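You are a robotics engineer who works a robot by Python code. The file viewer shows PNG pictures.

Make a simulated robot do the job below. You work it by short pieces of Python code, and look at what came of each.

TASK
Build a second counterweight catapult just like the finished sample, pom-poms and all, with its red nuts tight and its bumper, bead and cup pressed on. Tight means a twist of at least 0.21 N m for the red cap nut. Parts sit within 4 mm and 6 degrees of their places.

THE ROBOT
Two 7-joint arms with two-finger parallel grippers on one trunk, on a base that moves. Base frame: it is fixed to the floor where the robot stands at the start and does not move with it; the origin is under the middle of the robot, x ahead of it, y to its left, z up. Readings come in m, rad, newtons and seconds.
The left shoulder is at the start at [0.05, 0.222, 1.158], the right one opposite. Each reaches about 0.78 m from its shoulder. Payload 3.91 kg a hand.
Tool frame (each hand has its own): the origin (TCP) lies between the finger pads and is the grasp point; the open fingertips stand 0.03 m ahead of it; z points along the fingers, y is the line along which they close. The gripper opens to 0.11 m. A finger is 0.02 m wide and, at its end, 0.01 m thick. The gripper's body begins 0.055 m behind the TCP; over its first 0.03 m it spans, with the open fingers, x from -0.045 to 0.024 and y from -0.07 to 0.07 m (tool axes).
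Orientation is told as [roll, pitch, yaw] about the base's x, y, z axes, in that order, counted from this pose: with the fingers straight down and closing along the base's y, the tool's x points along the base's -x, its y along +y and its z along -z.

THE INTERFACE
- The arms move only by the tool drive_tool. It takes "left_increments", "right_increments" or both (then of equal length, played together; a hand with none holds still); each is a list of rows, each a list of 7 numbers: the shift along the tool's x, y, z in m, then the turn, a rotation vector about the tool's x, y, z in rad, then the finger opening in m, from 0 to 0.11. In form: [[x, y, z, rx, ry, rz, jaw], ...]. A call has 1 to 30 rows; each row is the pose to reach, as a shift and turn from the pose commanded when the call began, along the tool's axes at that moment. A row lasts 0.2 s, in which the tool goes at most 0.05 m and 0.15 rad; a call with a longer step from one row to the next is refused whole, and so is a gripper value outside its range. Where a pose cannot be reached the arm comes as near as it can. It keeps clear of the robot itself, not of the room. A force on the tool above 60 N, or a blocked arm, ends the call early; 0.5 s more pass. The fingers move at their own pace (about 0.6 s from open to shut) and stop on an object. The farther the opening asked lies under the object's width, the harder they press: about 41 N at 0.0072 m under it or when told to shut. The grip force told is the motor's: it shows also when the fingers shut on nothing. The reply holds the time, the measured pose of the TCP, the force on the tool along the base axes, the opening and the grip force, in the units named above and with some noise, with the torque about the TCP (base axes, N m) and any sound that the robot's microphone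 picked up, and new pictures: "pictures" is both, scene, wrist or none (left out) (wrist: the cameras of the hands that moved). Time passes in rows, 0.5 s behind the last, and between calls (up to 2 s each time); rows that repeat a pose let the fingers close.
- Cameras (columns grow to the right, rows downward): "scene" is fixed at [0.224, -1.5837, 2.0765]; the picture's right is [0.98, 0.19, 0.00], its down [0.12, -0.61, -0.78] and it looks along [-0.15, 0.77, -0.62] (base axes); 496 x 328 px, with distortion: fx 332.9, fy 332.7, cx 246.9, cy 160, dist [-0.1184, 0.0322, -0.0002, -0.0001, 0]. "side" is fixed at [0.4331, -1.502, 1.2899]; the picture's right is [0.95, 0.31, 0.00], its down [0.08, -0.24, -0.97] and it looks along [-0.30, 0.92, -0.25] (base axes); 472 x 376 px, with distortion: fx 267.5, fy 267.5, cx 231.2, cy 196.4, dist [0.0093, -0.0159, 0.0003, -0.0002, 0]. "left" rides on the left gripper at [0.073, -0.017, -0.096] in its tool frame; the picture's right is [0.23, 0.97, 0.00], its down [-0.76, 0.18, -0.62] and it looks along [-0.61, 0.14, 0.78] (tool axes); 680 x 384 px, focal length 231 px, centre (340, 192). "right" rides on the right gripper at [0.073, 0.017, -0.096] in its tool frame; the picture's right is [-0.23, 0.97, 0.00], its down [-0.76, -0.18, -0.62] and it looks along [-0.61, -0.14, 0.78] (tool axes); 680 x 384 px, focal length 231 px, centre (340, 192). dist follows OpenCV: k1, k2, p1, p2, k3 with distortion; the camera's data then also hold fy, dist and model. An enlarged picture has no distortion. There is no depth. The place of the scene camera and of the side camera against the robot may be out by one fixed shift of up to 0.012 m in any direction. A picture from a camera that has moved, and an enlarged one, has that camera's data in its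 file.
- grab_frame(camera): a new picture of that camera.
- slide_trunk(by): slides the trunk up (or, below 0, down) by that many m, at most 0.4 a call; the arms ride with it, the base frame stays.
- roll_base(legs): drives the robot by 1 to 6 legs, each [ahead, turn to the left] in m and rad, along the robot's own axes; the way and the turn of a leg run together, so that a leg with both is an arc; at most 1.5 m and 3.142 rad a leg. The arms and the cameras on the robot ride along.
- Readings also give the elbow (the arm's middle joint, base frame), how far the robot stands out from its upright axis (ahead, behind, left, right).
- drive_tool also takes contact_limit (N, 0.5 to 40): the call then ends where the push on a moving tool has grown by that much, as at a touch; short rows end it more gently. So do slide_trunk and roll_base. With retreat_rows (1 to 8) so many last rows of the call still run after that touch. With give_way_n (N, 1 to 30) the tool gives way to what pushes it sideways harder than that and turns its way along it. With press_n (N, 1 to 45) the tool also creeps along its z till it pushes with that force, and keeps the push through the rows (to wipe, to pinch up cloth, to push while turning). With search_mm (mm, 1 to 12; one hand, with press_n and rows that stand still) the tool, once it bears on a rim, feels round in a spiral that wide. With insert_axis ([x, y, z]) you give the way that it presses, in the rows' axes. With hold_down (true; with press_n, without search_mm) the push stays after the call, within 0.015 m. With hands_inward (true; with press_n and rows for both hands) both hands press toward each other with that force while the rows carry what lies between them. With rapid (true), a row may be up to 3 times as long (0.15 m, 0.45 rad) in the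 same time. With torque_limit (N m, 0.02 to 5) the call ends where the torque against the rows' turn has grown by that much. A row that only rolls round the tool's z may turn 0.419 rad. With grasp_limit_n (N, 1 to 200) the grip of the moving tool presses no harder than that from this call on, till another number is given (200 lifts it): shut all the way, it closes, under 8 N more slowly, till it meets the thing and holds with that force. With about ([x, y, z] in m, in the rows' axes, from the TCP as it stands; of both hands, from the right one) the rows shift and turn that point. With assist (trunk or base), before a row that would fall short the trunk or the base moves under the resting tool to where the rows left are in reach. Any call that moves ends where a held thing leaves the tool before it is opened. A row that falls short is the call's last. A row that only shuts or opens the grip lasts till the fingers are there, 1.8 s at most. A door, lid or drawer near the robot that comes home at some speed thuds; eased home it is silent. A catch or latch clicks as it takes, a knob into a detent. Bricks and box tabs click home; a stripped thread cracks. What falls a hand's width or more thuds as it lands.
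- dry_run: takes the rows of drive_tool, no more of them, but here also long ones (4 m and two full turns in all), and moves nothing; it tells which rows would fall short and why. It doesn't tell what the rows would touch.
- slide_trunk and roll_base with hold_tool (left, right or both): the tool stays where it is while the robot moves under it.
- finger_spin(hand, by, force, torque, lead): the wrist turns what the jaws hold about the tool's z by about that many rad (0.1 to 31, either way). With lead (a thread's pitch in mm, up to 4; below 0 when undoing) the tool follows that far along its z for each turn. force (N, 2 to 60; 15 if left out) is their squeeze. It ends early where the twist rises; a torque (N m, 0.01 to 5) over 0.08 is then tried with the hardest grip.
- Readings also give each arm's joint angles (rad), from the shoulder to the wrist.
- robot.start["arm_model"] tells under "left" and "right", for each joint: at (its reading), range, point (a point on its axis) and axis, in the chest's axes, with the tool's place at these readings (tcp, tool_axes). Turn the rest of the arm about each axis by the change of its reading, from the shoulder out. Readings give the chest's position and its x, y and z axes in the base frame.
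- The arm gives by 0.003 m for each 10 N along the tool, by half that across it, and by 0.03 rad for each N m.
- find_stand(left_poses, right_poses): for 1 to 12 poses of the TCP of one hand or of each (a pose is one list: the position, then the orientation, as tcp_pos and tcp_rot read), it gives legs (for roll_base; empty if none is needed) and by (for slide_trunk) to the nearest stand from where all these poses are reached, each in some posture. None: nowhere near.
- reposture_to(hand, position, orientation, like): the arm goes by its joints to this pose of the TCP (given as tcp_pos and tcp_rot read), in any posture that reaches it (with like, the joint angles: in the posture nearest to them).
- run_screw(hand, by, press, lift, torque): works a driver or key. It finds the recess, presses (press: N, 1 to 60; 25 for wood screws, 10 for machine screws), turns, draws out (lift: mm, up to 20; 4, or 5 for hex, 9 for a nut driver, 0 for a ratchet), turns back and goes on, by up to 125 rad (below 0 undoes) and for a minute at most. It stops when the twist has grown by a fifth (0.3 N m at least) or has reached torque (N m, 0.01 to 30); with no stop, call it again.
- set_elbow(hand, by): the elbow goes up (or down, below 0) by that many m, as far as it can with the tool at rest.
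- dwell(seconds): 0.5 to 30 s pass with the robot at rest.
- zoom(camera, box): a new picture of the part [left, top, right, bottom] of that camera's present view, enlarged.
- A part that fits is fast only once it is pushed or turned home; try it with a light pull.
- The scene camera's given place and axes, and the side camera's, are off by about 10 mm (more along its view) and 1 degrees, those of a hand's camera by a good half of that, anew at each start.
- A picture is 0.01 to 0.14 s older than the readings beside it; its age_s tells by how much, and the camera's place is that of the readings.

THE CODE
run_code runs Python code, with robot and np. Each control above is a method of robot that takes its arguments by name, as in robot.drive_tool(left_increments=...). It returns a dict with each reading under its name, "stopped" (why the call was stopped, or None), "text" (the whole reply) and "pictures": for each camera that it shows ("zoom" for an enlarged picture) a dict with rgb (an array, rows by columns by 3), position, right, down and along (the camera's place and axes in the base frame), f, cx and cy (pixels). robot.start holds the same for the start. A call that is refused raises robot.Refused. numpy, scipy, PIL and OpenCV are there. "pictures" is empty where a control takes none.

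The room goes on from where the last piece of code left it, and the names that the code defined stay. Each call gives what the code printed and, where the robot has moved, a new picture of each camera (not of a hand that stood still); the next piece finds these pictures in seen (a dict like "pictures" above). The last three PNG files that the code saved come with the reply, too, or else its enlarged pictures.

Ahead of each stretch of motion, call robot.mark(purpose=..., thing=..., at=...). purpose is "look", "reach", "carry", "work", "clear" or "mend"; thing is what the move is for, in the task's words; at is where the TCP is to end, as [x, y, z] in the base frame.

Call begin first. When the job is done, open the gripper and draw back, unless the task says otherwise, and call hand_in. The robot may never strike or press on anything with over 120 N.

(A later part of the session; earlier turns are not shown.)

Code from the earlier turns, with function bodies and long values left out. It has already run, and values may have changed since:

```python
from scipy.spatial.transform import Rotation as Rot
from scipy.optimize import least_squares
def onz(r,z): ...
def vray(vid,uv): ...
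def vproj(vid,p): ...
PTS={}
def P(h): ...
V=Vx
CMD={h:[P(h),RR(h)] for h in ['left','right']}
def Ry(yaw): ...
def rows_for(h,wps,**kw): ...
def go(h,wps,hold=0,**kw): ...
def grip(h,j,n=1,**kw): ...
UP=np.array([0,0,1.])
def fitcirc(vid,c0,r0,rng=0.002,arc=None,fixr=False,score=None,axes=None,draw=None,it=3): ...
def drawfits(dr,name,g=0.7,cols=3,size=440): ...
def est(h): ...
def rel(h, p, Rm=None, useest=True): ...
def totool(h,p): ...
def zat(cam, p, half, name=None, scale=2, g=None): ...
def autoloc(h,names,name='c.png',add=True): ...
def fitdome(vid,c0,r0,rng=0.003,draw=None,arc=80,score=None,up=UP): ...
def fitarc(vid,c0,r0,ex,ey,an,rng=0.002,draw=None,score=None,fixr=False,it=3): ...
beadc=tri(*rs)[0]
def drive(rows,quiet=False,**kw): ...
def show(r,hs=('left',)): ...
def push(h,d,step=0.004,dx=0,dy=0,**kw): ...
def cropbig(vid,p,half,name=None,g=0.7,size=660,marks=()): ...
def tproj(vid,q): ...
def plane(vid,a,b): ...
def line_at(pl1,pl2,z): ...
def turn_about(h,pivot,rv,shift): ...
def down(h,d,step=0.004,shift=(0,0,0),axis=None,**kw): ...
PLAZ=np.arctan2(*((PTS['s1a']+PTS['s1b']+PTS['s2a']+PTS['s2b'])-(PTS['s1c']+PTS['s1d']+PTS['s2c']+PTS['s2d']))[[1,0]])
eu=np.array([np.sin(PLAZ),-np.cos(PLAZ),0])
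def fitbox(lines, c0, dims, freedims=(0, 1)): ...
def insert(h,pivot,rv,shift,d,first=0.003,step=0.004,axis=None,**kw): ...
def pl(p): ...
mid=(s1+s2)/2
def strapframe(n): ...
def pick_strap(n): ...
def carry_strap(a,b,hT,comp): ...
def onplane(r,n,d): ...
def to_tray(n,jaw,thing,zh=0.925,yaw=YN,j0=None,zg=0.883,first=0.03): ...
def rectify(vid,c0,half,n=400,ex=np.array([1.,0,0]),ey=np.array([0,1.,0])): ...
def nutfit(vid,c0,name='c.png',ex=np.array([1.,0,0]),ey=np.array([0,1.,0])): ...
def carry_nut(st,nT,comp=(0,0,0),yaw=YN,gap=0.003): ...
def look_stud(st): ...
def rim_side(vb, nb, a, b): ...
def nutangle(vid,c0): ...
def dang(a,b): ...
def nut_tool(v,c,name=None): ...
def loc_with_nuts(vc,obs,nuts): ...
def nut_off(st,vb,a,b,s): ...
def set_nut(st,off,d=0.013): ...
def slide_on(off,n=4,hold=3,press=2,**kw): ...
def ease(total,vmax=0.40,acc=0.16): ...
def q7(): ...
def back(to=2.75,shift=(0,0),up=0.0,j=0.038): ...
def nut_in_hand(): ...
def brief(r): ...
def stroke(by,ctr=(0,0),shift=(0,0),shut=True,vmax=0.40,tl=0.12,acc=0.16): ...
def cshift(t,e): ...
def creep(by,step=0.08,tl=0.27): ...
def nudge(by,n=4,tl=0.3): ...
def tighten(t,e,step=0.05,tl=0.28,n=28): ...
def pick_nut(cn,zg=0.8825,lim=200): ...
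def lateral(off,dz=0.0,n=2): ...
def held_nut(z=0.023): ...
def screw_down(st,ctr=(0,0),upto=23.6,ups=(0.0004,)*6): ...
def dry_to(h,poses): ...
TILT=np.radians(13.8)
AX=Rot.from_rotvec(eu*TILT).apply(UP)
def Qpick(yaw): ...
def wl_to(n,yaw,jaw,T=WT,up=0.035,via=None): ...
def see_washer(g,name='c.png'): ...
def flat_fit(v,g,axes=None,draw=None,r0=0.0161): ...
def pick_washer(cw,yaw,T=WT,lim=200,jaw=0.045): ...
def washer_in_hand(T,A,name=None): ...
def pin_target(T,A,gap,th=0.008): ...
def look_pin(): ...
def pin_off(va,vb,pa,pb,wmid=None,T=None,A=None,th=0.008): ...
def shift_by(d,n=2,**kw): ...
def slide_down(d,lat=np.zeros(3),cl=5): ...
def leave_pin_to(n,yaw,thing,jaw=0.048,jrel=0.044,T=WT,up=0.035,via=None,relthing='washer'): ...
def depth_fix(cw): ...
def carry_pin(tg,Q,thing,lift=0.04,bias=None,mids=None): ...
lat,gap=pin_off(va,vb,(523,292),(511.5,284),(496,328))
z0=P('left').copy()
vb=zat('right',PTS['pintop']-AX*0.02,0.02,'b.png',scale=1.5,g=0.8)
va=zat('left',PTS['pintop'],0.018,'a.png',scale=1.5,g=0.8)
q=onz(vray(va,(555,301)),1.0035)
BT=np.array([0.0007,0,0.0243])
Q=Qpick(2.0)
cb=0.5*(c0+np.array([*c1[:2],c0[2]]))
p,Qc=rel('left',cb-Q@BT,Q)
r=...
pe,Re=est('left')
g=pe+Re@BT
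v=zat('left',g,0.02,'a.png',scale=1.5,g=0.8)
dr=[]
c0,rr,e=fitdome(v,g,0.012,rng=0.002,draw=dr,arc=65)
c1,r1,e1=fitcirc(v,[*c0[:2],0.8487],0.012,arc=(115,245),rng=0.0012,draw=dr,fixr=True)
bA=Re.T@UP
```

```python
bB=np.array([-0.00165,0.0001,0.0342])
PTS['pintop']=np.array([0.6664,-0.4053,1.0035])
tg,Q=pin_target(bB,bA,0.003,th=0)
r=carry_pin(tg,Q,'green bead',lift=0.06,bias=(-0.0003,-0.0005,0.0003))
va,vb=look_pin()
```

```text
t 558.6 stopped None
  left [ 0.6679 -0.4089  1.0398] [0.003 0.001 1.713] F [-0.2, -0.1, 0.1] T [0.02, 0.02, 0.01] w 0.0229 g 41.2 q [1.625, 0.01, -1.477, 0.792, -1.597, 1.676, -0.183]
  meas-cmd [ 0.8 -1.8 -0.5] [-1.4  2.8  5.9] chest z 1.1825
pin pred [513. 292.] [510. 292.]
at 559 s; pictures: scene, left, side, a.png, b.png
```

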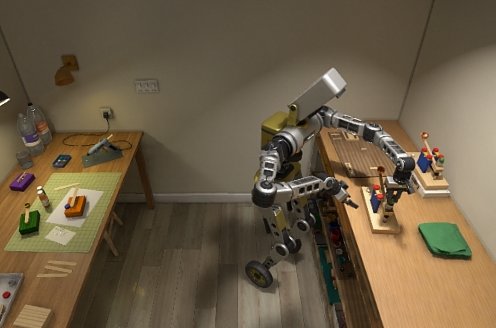

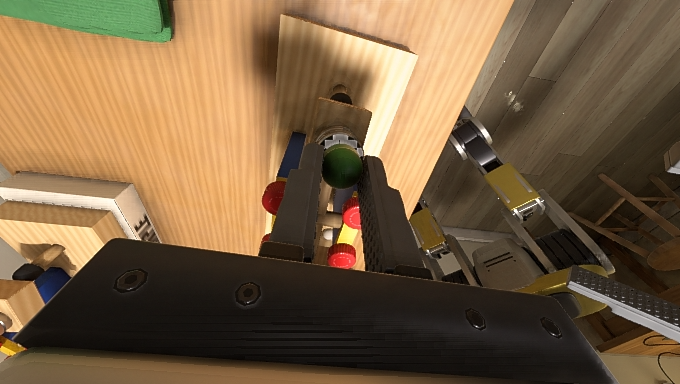

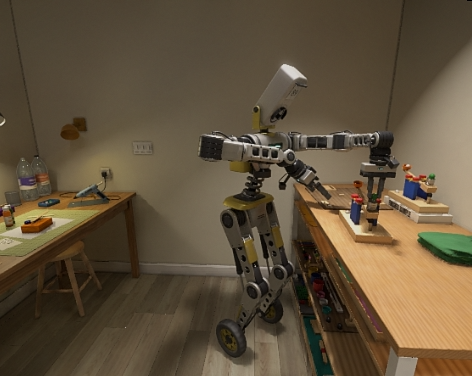

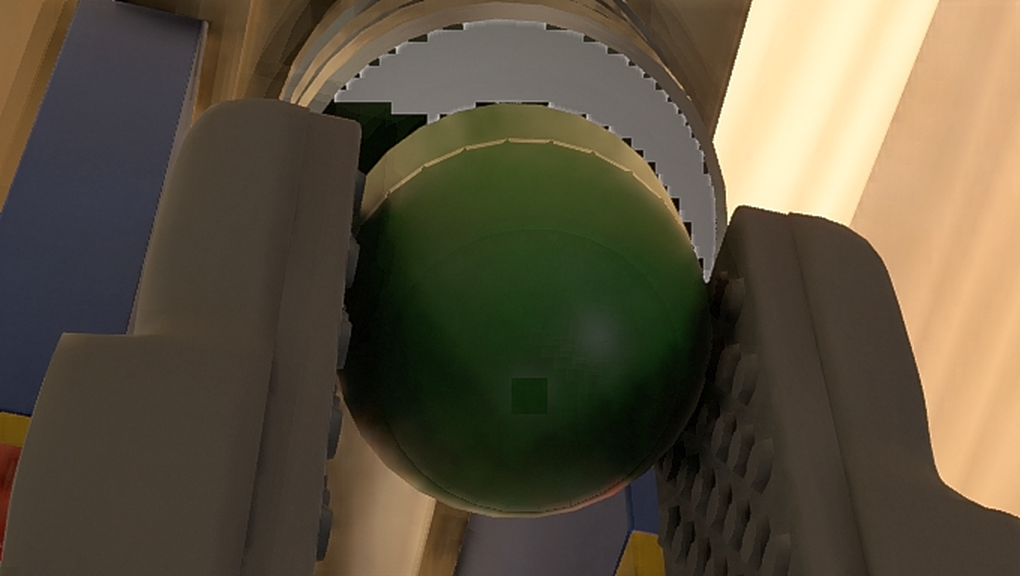

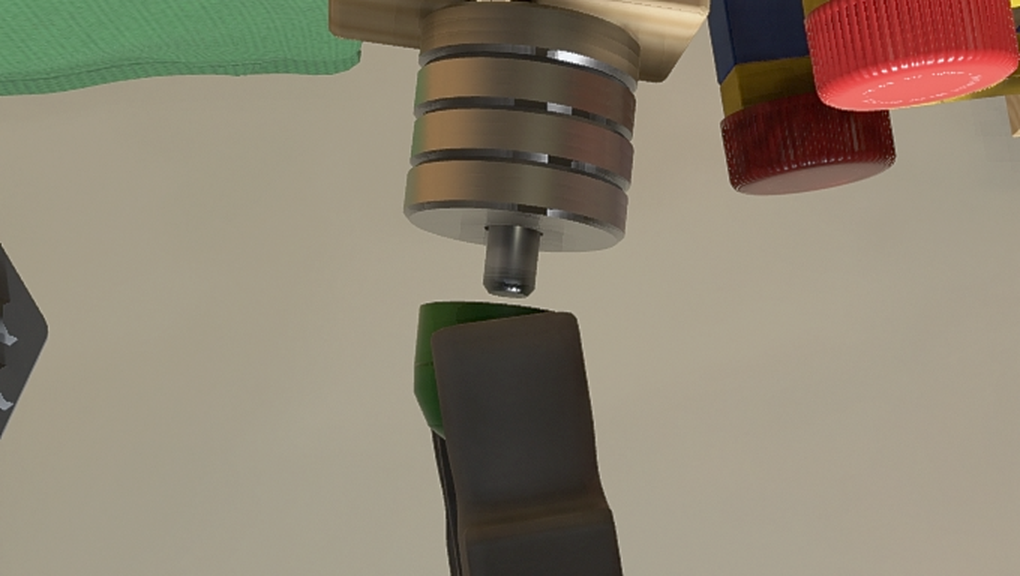

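```python
eb=np.cross(AX,eu); wt=PTS['pintop']-AX*0.009
def washer_top(va,pts):
    X=np.array([onplane(vray(va,uv),AX,AX@wt)-wt for uv in pts]); x,y=X@eu,X@eb
    s=least_squares(lambda q:(np.hypot(x-q[0],y-q[1])-0.016)*1e3,[0,0],x_scale=1e-3); print('washer centre',s.x*1e3,s.fun.round(2)); return wt+eu*s.x[0]+eb*s.x[1]
wc=washer_top(va,[(340,93),(380,57),(430,32),(505,19),(580,33),(640,68),(690,130),(716,220)])
dr=[]; c,rr,e=fitcirc(va,wc-AX*0.001,0.017,rng=0.0007,arc=(110,250),axes=(eu,eb),draw=dr,fixr=True); print('outer',((c-wc)@eu*1e3,(c-wc)@eb*1e3),e)
pe,Re=est('left'); bb=pe+Re@bB
c2,rr,e=fitcirc(va,bb,0.012,rng=0.0008,arc=(125,235),axes=(eu,eb),draw=dr,fixr=True); print('bead rim',((c2-bb)@eu*1e3,(c2-bb)@eb*1e3),e)
d=c2-wc; print('left: eu',d@eu*1e3,'eb',d@eb*1e3,'gap',d@AX*1e3-9)
o,dd=vray(vb,(498,316)); q=o+dd*((bb-o)@dd); o,d2=vray(vb,(508.5,291)); pR=o+d2*((PTS['pintop']-o)@d2); n=np.cross(dd,AX); n/=np.linalg.norm(n); print(n,(q-pR)@n*1e3,(d-AX*(d@AX))@n*1e3,'gap',(q-pR)@AX*1e3)
drawfits(dr,'c.png')
```

```text
washer centre [ 0.55   -0.8336] [-0.17 -0.03  0.02  0.1   0.08  0.01 -0.12 -0.07]
outer (np.float64(-0.04569890503265227), np.float64(-0.09907127210571823)) 0.03868985536569188
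bead rim (np.float64(0.014534260620590754), np.float64(-0.17089875598582516)) 0.060497480897283906
left: eu 0.24934718113533358 eb -0.9302927171359829 gap 2.5524785294086083
[ 0.1934 -0.9518 -0.2381] 1.2273764593527612 0.9440122046631821 gap 3.8666995119583047
at 559 s; pictures: c.png
```

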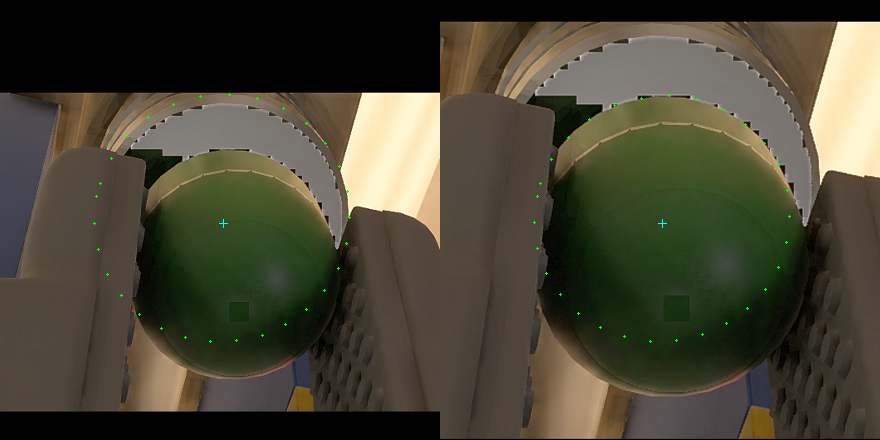

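```python
lat=-eb*0.0009
Rt=CMD['left'][1]; ds=np.arange(1,11)*0.0014
z0=P('left').copy()
r=drive({'left':[[*map(float,Rt.T@(-AX*s-lat*min(1,(i+1)/1.5))),0,0,0,0.0] for i,s in enumerate(ds)]},contact_limit=3,pictures='none'); print('went',(z0-P('left'))@AX)
va,vb=look_pin()
```

```text
t 561.3 stopped stopped in row 10 (left hand): the force on the tool changed by as much as was asked; the commanded pose now lies on the row's line, as far along as the tool got
  left [ 0.6669 -0.4032  1.0289] [ 0.004 -0.001  1.71 ] F [0.5, -0.4, -0.4] T [0.08, 0.05, -0.02] w 0.0229 g 40.3 q [1.606, 0.035, -1.484, 0.834, -1.602, 1.662, -0.168]
  >> ['heard: snap']
  meas-cmd [ 0.3  0.2 -0. ] [0.4 4.1 2.9] chest z 1.1825
went 0.011964805445870856
pin pred [510. 288.] [510. 292.]
at 561 s; pictures: scene, left, side, a.png, b.png
```

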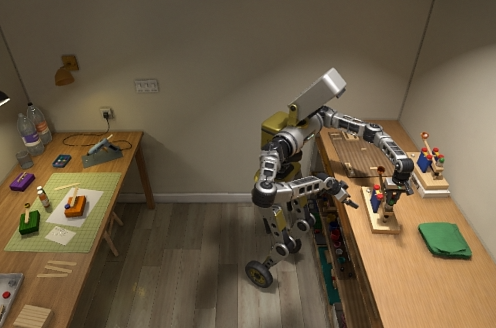

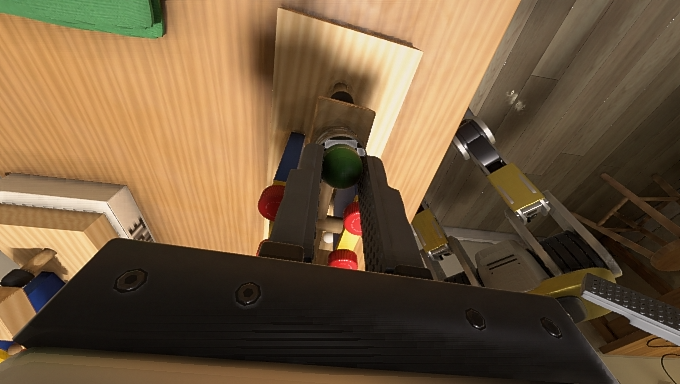

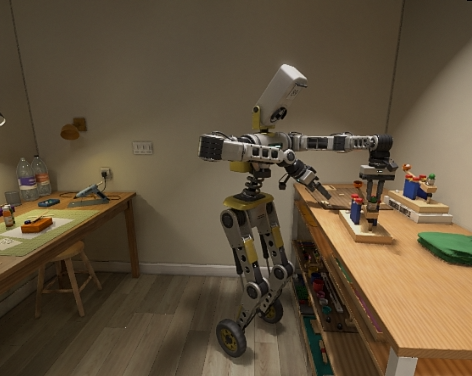

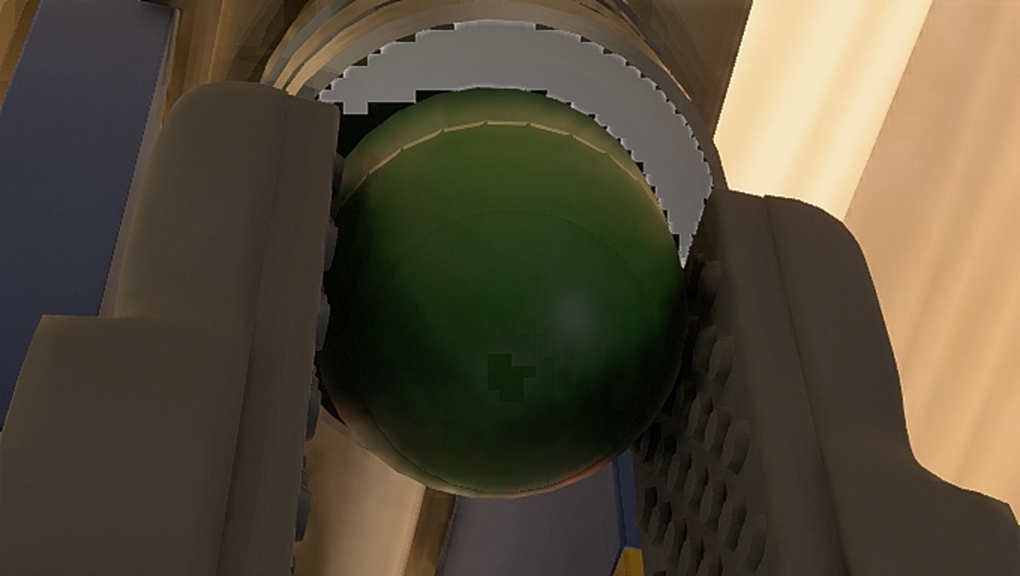

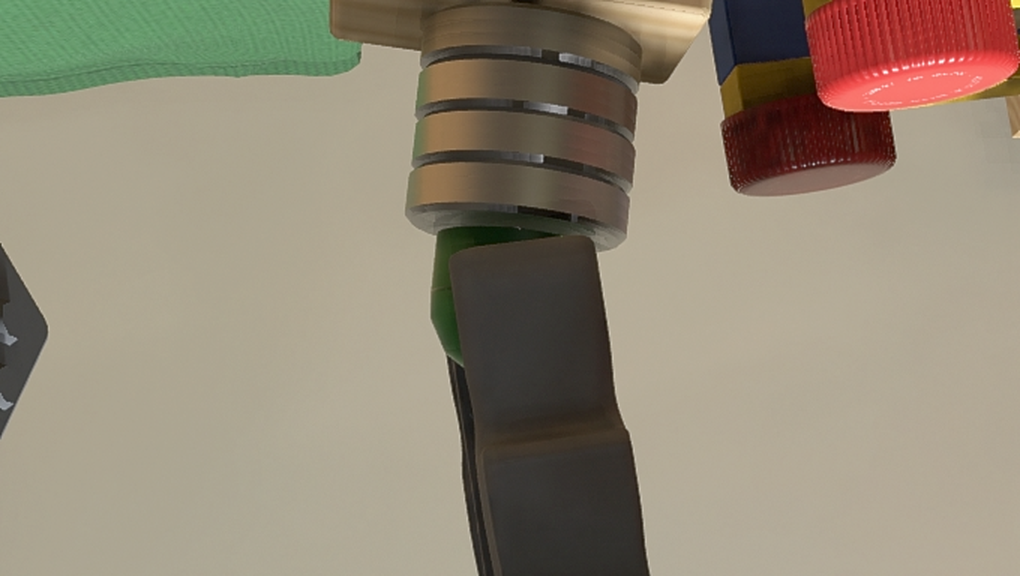

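```python
robot.mark(purpose='work',thing='green bead',at=(P('left')-AX*0.001).tolist())
z0=P('left').copy(); ax=[float(x) for x in CMD['left'][1].T@(-AX)]
r=drive({'left':[[0,0,0,0,0,0,0.0]]*6},press_n=12,insert_axis=ax,pictures='none'); print('went',(z0-P('left'))@AX, r['left_mean force'])
vb=zat('right',PTS['pintop'],0.02,'b.png',scale=1.5,g=0.8)
vs=zat('right',[0.975,-0.09,1.03],0.04,'a.png',scale=1.5,g=0.8)
```

```text
t 562.6 stopped None
  left [ 0.6667 -0.404   1.0284] [0.001 0.009 1.71 ] F [0.3, -3.4, 12.4] T [-0.06, -0.03, -0.03] w 0.0229 g 40.9 q [1.602, 0.045, -1.482, 0.853, -1.604, 1.653, -0.162]
  meas-cmd [ 0.2 -1.7  4.3] [-9.1 -0.2  2.9] chest z 1.1822
went 0.0003029917913697438 [0.94, -2.95, 10.17]
at 563 s; pictures: scene, side, b.png, a.png
```

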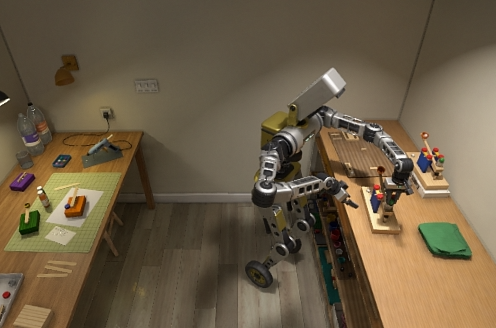

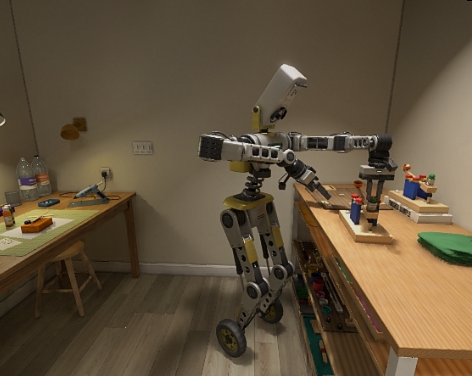

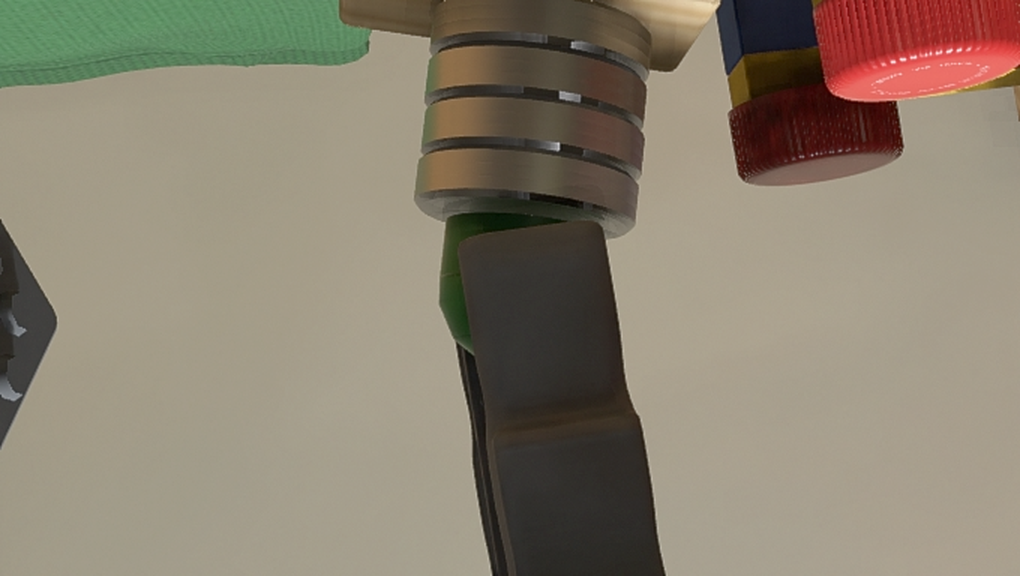

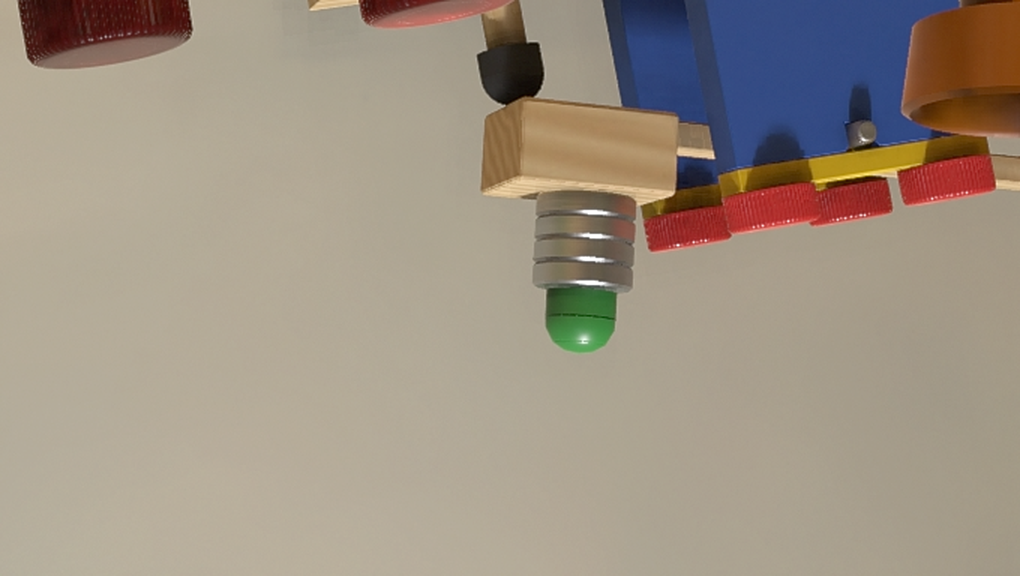

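```python
robot.mark(purpose='work',thing='green bead',at=(P('left')+AX*0.003).tolist())
vb0=vb; z0=P('left').copy()
d=CMD['left'][1].T@(AX*0.0075+eb*0.0003)
r=drive({'left':[[*map(float,d*min(1,(i+1)/3)),0,0,0,0.0] for i in range(5)]},pictures='none'); print('rose',(P('left')-z0)@AX, r['left_mean force'])
vb=zat('right',PTS['pintop']-AX*0.035,0.055,'b.png',scale=1.5,g=0.8)
```

```text
t 563.7 stopped None
  left [ 0.6676 -0.4034  1.0285] [0.004 0.003 1.711] F [-0.9, -1.1, -0.1] T [-0.09, -0.02, 0.03] w 0.0229 g 41.2 q [1.604, 0.038, -1.482, 0.838, -1.602, 1.656, -0.168]
  meas-cmd [ 0.9  0.4 -3. ] [-3.5  3.5  3.9] chest z 1.1825
rose -1.551114442077643e-05 [0.22, -0.24, 0.23]
at 564 s; pictures: scene, side, b.png
```

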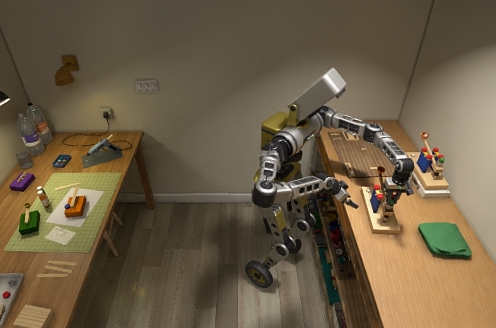

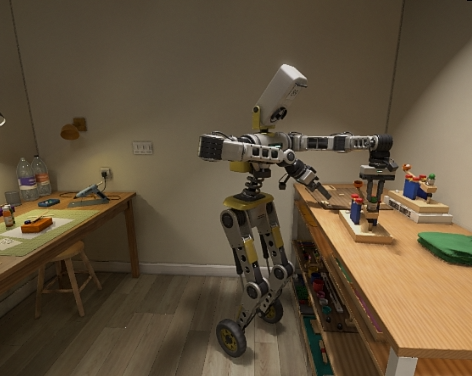

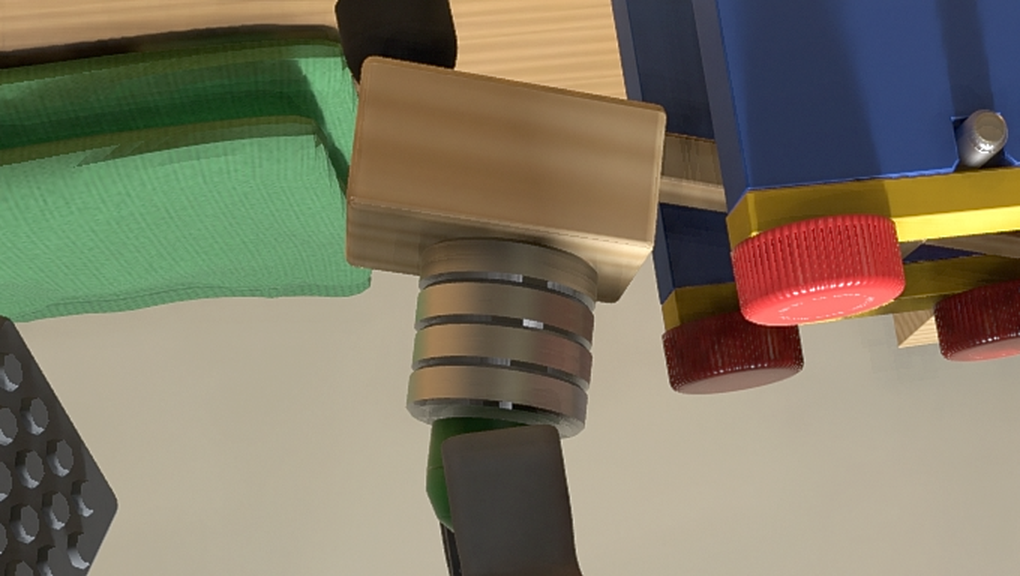

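```python
CMD['left'][0]=CMD['left'][0]-AX*0.003; z0=P('left').copy()
d=CMD['left'][1].T@(AX*0.0035)
r=drive({'left':[[*map(float,d*min(1,(i+1)/2)),0,0,0,0.0] for i in range(4)]},pictures='none'); print('rose',(P('left')-z0)@AX, r['left_mean force'])
vb=zat('right',PTS['pintop']-AX*0.035,0.055,'b.png',scale=1.5,g=0.8)
```

```text
t 564.6 stopped None
  left [ 0.6676 -0.405   1.0315] [0.003 0.001 1.711] F [0.9, 1.1, -4.6] T [-0.06, -0.06, -0.02] w 0.0229 g 41.0 q [1.611, 0.031, -1.482, 0.829, -1.6, 1.663, -0.169]
  meas-cmd [ 0.9 -1.1 -0.5] [-1.4  2.8  3.9] chest z 1.1825
rose 0.00329151723771349 [-0.15, 0.81, -3.47]
at 565 s; pictures: scene, left, side, b.png
```

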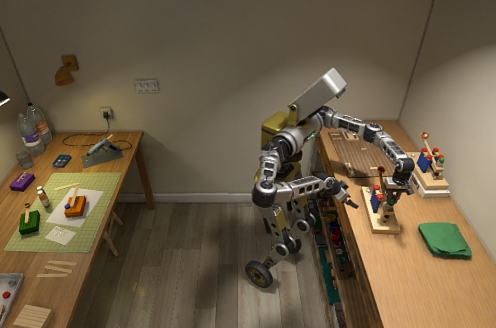

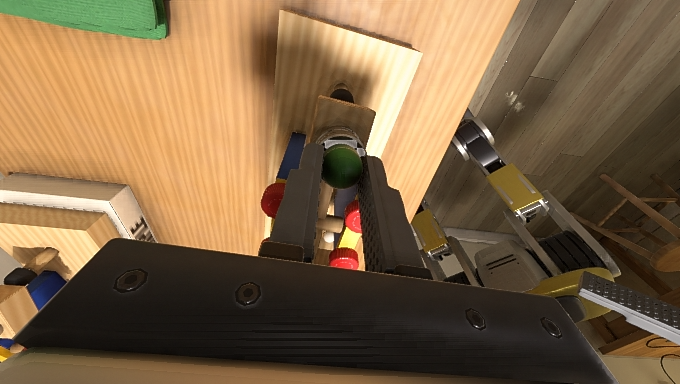

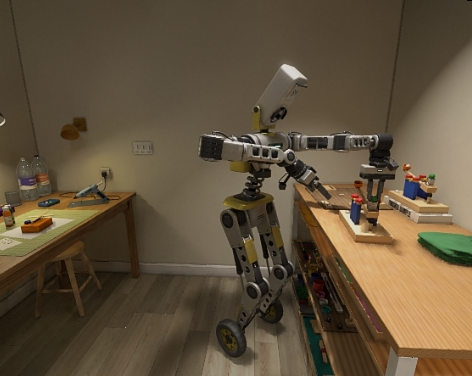

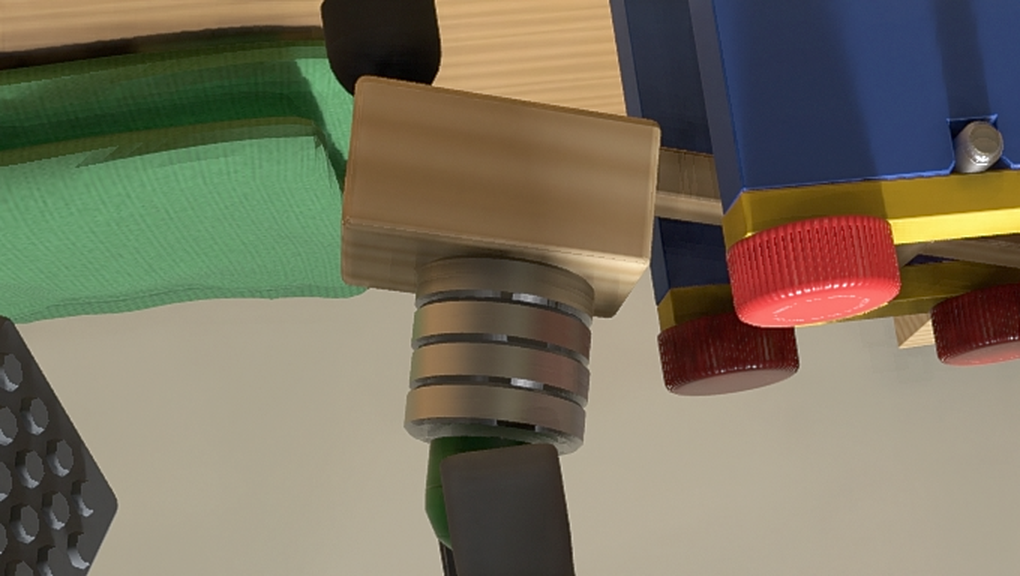

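```python
d=CMD['left'][1].T@(-AX*0.0042+eb*0.0003); z0=P('left').copy()
r=drive({'left':[[*map(float,d*min(1,(i+1)/3)),0,0,0,0.0] for i in range(5)]},pictures='none'); print('went',(z0-P('left'))@AX, r['left_mean force'])
vb=zat('right',PTS['pintop']-AX*0.035,0.055,'b.png',scale=1.5,g=0.8)
vp=zat('right',PTS['hole']+UP*0.03,0.04,'a.png',scale=1.5,g=0.7)
print([vproj(vp,PTS['hole']+UP*h).round() for h in (0,0.03,0.05)])
```

```text
t 565.7 stopped None
  left [ 0.6666 -0.4037  1.029 ] [0.004 0.001 1.711] F [1.3, -0.7, -0.9] T [0.03, 0.0, 0.01] w 0.0229 g 40.9 q [1.606, 0.038, -1.484, 0.843, -1.6, 1.662, -0.164]
  meas-cmd [ 0.1 -1.1  1. ] [-1.5  3.8  3.9] chest z 1.1826
went 0.002767462900172693 [0.46, -0.82, -0.98]
[array([485., 112.]), array([512., 292.]), array([531., 415.])]
at 566 s; pictures: scene, side, b.png, a.png
```

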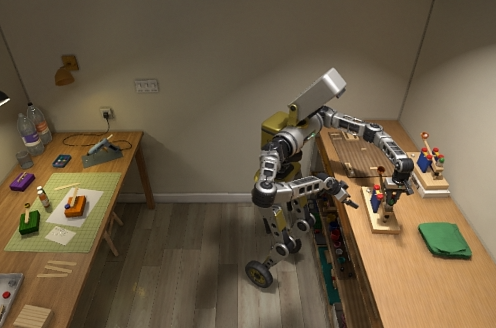

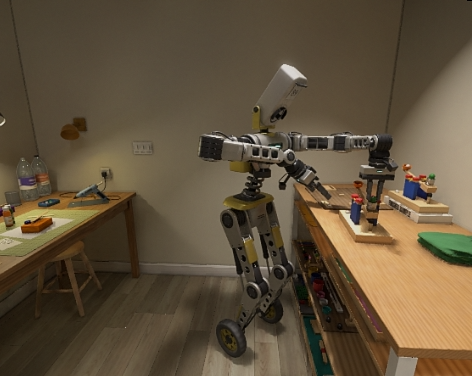

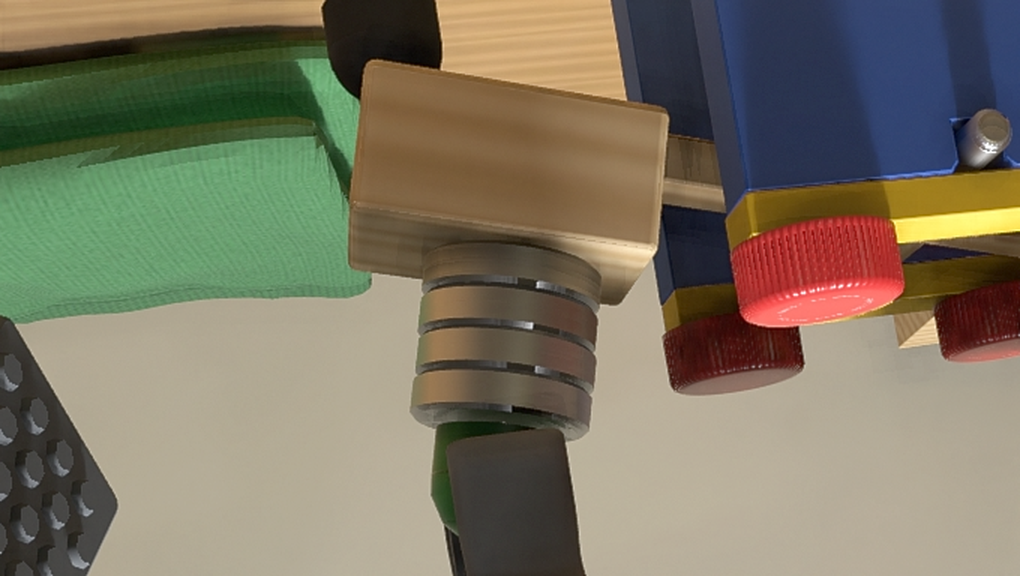

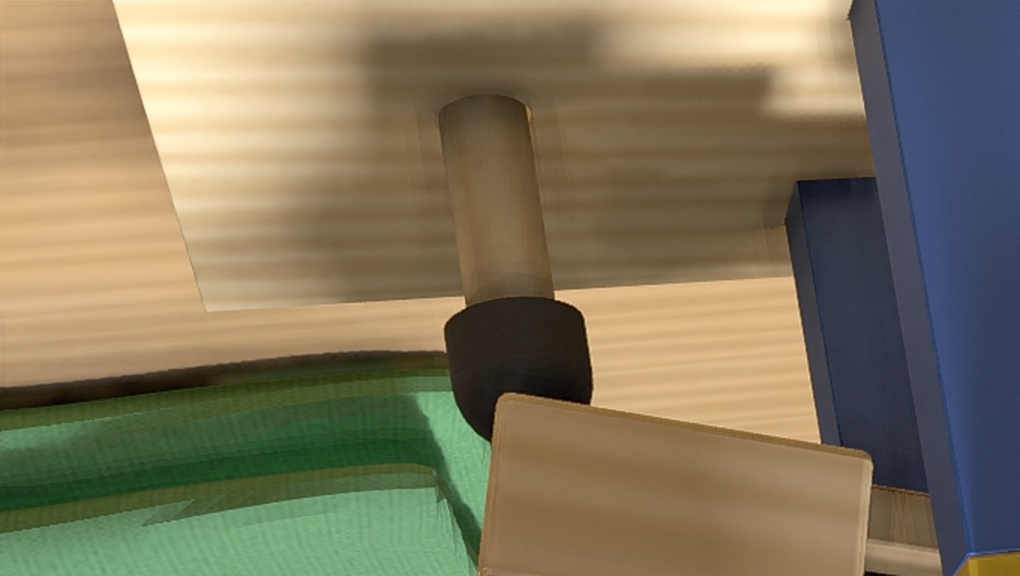

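```python
robot.mark(purpose='clear',thing='green bead',at=(P('left')+UP*0.06).tolist())
r=grip('left',0.034,pictures='none',quiet=True)
p0=CMD['left'][0]; g=PTS['pom1']; Q=Ry(1.83)
wl=[(p0+UP*0.035,None,0.034),([p0[0],p0[1]+0.05,1.092],None,0.034),([0.61,-0.15,1.092],Q,0.032),([g[0]+0.008,g[1]-0.008,0.99],None,0.032),([g[0],g[1],0.925],None,0.032)]
rows=rows_for('left',wl,rad=0.025,v=0.048,vend=0.15); d=robot.dry_run(left_increments=rows)['text']; print(len(rows),d)
X=np.array(rows); W=p0+X[:,:3]@CMD['left'][1].T; print(W.round(3))
```

```text
14 every row is in reach
[[ 0.666 -0.402  1.051]
 [ 0.666 -0.376  1.078]
 [ 0.661 -0.333  1.092]
 [ 0.649 -0.288  1.092]
 [ 0.636 -0.244  1.092]
 [ 0.624 -0.199  1.092]
 [ 0.61  -0.155  1.089]
 [ 0.59  -0.123  1.064]
 [ 0.569 -0.095  1.034]
 [ 0.548 -0.068  1.005]
 [ 0.536 -0.052  0.977]
 [ 0.533 -0.048  0.951]
 [ 0.53  -0.046  0.933]
 [ 0.529 -0.045  0.925]]
at 566 s; pictures: scene, left, side
```

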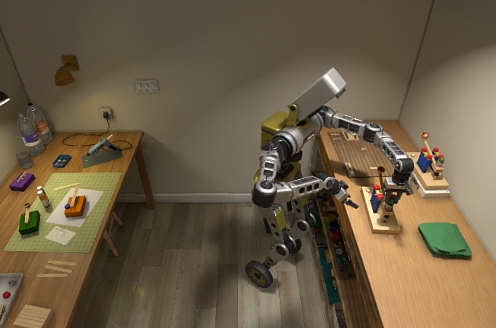

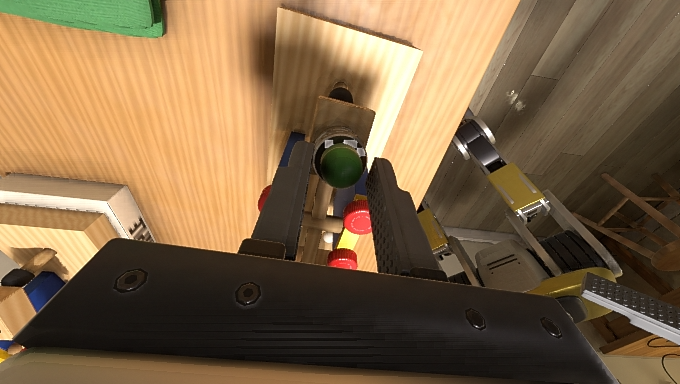

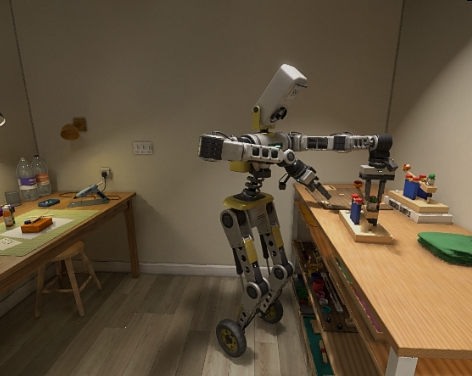

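```python
Q=Ry(1.6); wl[2]=(wl[2][0],Q,0.032)
robot.mark(purpose='reach',thing='pom-pom',at=[g[0],g[1],0.8865])
r=go('left',wl,rad=0.025,v=0.048,vend=0.15,hold=1,pictures='none')
def see_ball(g,r0=0.0092,name='c.png',cam='left',arc=175):
    v=zat(cam,g,0.02); dr=[]; c,rr,e=fitdome(v,g,r0,rng=0.003,draw=dr,arc=arc); drawfits(dr,name); print('ball',((c-g)*1e3).round(2),round(rr*1e3,2),round(e,3),(totool('left',c)*1e3).round(2)); return c,rr,v
c,rr,v=see_ball(g); cp=onz((V(v)['position'],c-V(v)['position']),g[2]); print(cp-g)
vb=zat('right',PTS['pintop']-AX*0.03,0.06,'b.png',scale=1.5,g=0.8)
```

```text
t 569.5 stopped None
  left [ 0.5289 -0.0468  0.9256] [0.001 0.001 1.606] F [0.0, 0.7, -0.1] T [0.0, 0.0, -0.02] w 0.0329 g 0.0 q [1.311, 1.405, -1.597, 2.419, -1.813, 1.417, -0.037]
  meas-cmd [-0.5 -1.6  0.6] [-1.  1.  6.] chest z 1.1843
ball [ 0.27 -0.08 -0.07] 9.57 0.123 [-1.6  -0.91 66.25]
[ 0.0003 -0.0001  0.    ]
at 569 s; pictures: scene, left, side, c.png, b.png
```

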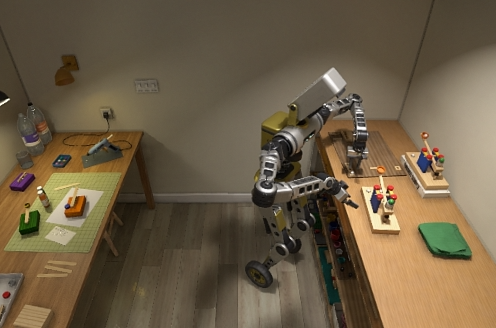

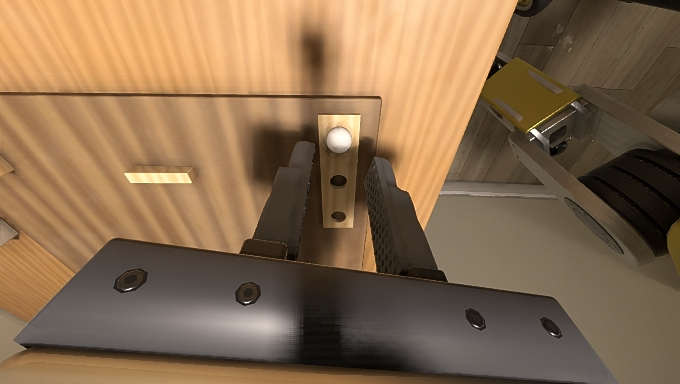

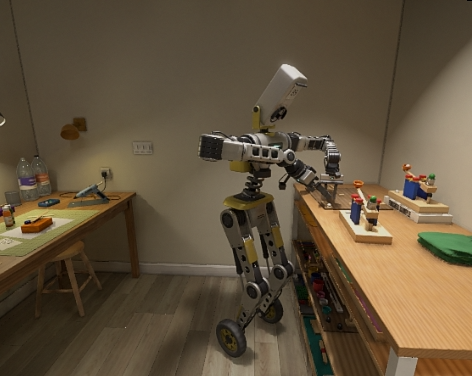

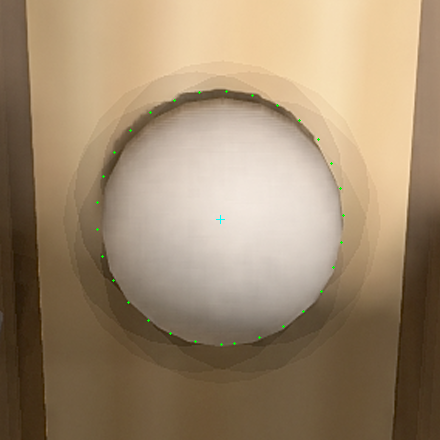

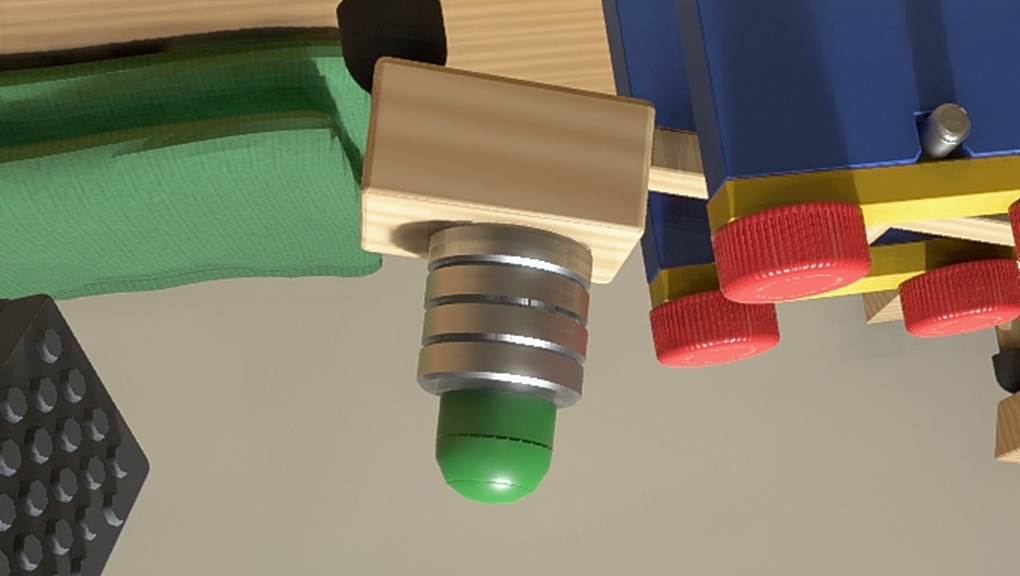

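```python
cp=cp+np.array([-0.0002,0.0004,0])
p,Qc=rel('left',[cp[0],cp[1],0.8865],Ry(1.6))
r=go('left',[(p+UP*0.02,Qc,0.03),(p,Qc,0.029)],v=0.018,pictures='none')
r=grip('left',0.0,grasp_limit_n=6,pictures='none')
if r['left_gripper_width']>0.020: r=grip('left',0.0,pictures='none')
pe,Re=est('left'); c,rr,v=see_ball(pe+Re@[0,0,0.027],arc=60); o=V(v)['position']; pT=totool('left',onz((o,c-o),0.8594)); print(pT)
vr=zat('right',[0.638,-0.18,1.02],0.03,'b.png',scale=1.5,g=0.8); print(vproj(vr,[0.638,-0.18,1.025]))
```

```text
t 570.8 stopped None
  left [ 0.5291 -0.045   0.8862] [0.001 0.    1.6  ] F [0.4, 0.0, 0.7] T [0.01, 0.0, -0.02] w 0.0299 g 0.1 q [1.215, 1.377, -1.655, 2.368, -1.937, 1.321, -0.038]
  meas-cmd [-0.9 -1.8  0.3] [-1.1  2.   6. ] chest z 1.1843
t 572.1 stopped None
  left [ 0.5292 -0.0451  0.886 ] [ 0.001 -0.001  1.6  ] F [-0.6, 0.1, -0.2] T [0.01, 0.03, 0.0] w 0.0177 g 10.6 q [1.213, 1.377, -1.656, 2.368, -1.939, 1.321, -0.038]
  meas-cmd [-0.8 -1.9  0.1] [-0.1  2.   6. ] chest z 1.1843
ball [ 0.13 -0.58 -0.38] 9.64 0.037 [ 0.59 -0.11 27.38]
[ 0.0011 -0.0002  0.0266]
[517.8753 316.1891]
at 572 s; pictures: scene, left, side, c.png, b.png
```

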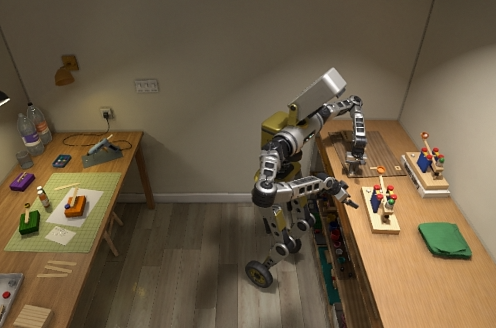

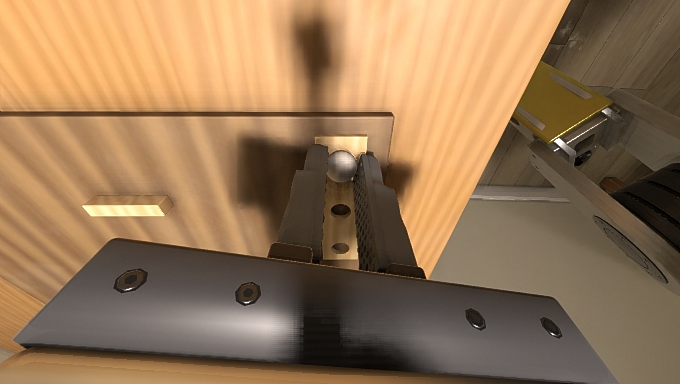

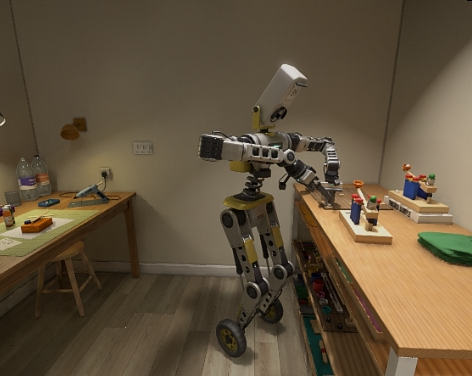

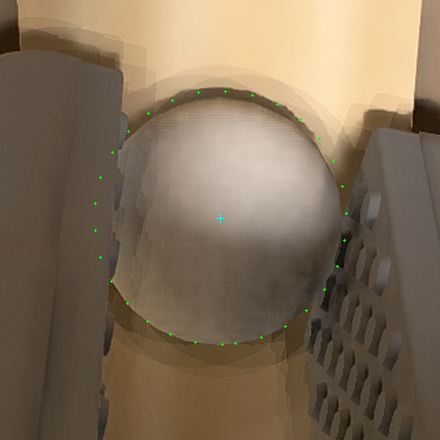

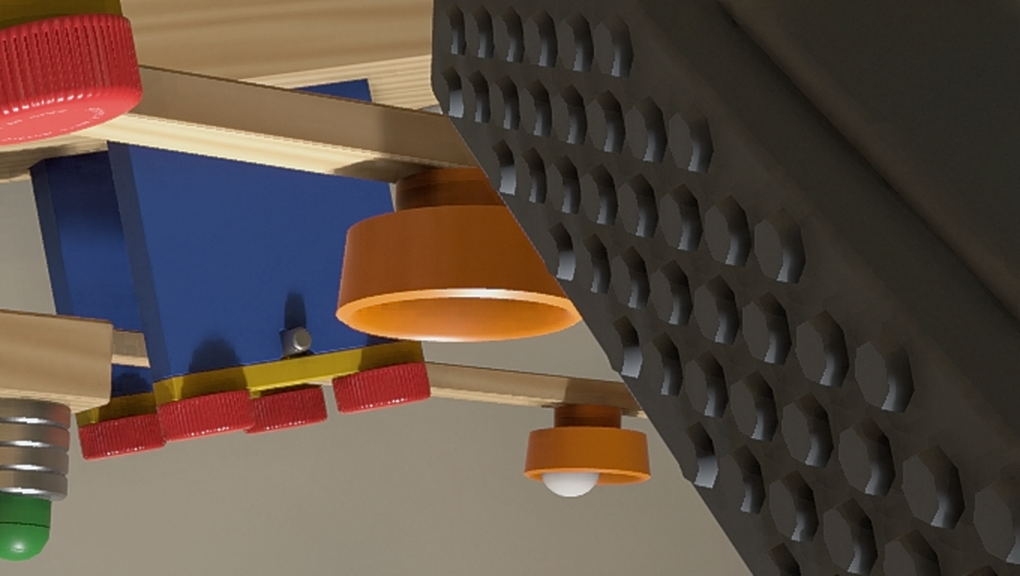

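```python
pT=np.array([0.0006,0,0.0268])
cr=onplane(vray(vr,(458,315)),eu,eu@mid); RC=np.linalg.norm(onplane(vray(vr,(336,314)),V(vr)['along'],V(vr)['along']@cr)-cr); print(cr,pl(cr),RC)
Qc=Rot.from_rotvec(eu*TILT).as_matrix()@Ry(PLAZ)
tg=cr-eb*0.004+AX*0.020-Qc@pT-np.array([-0.0005,-0.0015,0]); p0=CMD['left'][0]
wl=[(p0+UP*0.05,None),([0.55,-0.06,1.01],None),([0.585,-0.115,1.09],Qc),([tg[0]-0.004,tg[1],tg[2]+0.02],None),(tg,None)]
rows=rows_for('left',wl,rad=0.02,v=0.04,vend=0.1); d=robot.dry_run(left_increments=rows)['text']; print(len(rows),d)
X=np.array(rows); W=p0+X[:,:3]@CMD['left'][1].T; print(W.round(3)); assert 'every row' in d
robot.mark(purpose='carry',thing='pom-pom',at=(tg-AX*0.015).tolist())
r=go('left',wl,rad=0.02,v=0.04,vend=0.1,hold=1,pictures='none')
va=zat('left',cr,0.028,'a.png',scale=1.5,g=0.8); vr=zat('right',cr,0.03,'b.png',scale=1.5,g=0.8)
dr=[]; c,rr,e=fitcirc(va,cr,RC,rng=0.004,arc=(110,250),axes=(eu,eb),draw=dr); print((c-cr)@eu*1e3,(c-cr)@eb*1e3,rr,e); drawfits(dr,'c.png')
```

```text
[ 0.6396 -0.1921  1.0232] [ -0.  122.7 147.7] 0.021778829118581373
12 every row is in reach
[[ 0.53  -0.043  0.905]
 [ 0.532 -0.045  0.938]
 [ 0.541 -0.052  0.975]
 [ 0.551 -0.062  1.011]
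 [ 0.564 -0.082  1.042]
 [ 0.577 -0.102  1.071]
 [ 0.594 -0.13   1.09 ]
 [ 0.612 -0.161  1.089]
 [ 0.626 -0.185  1.088]
 [ 0.637 -0.203  1.086]
 [ 0.641 -0.205  1.074]
 [ 0.642 -0.205  1.068]]
t 575.0 stopped None
  left [ 0.6403 -0.2067  1.0695] [ 0.001 -0.242  1.71 ] F [-0.9, -0.1, -0.6] T [0.0, -0.01, -0.01] w 0.018 g 5.3 q [1.923, 0.592, -1.829, 1.597, -1.285, 1.751, -0.009]
  meas-cmd [-1.8 -1.8  1.7] [1.  1.1 3.2] chest z 1.1815
0.2783713666066186 0.12262039635238983 0.020270725567150916 0.008078665203083646
at 575 s; pictures: scene, left, side, a.png, b.png, c.png
```

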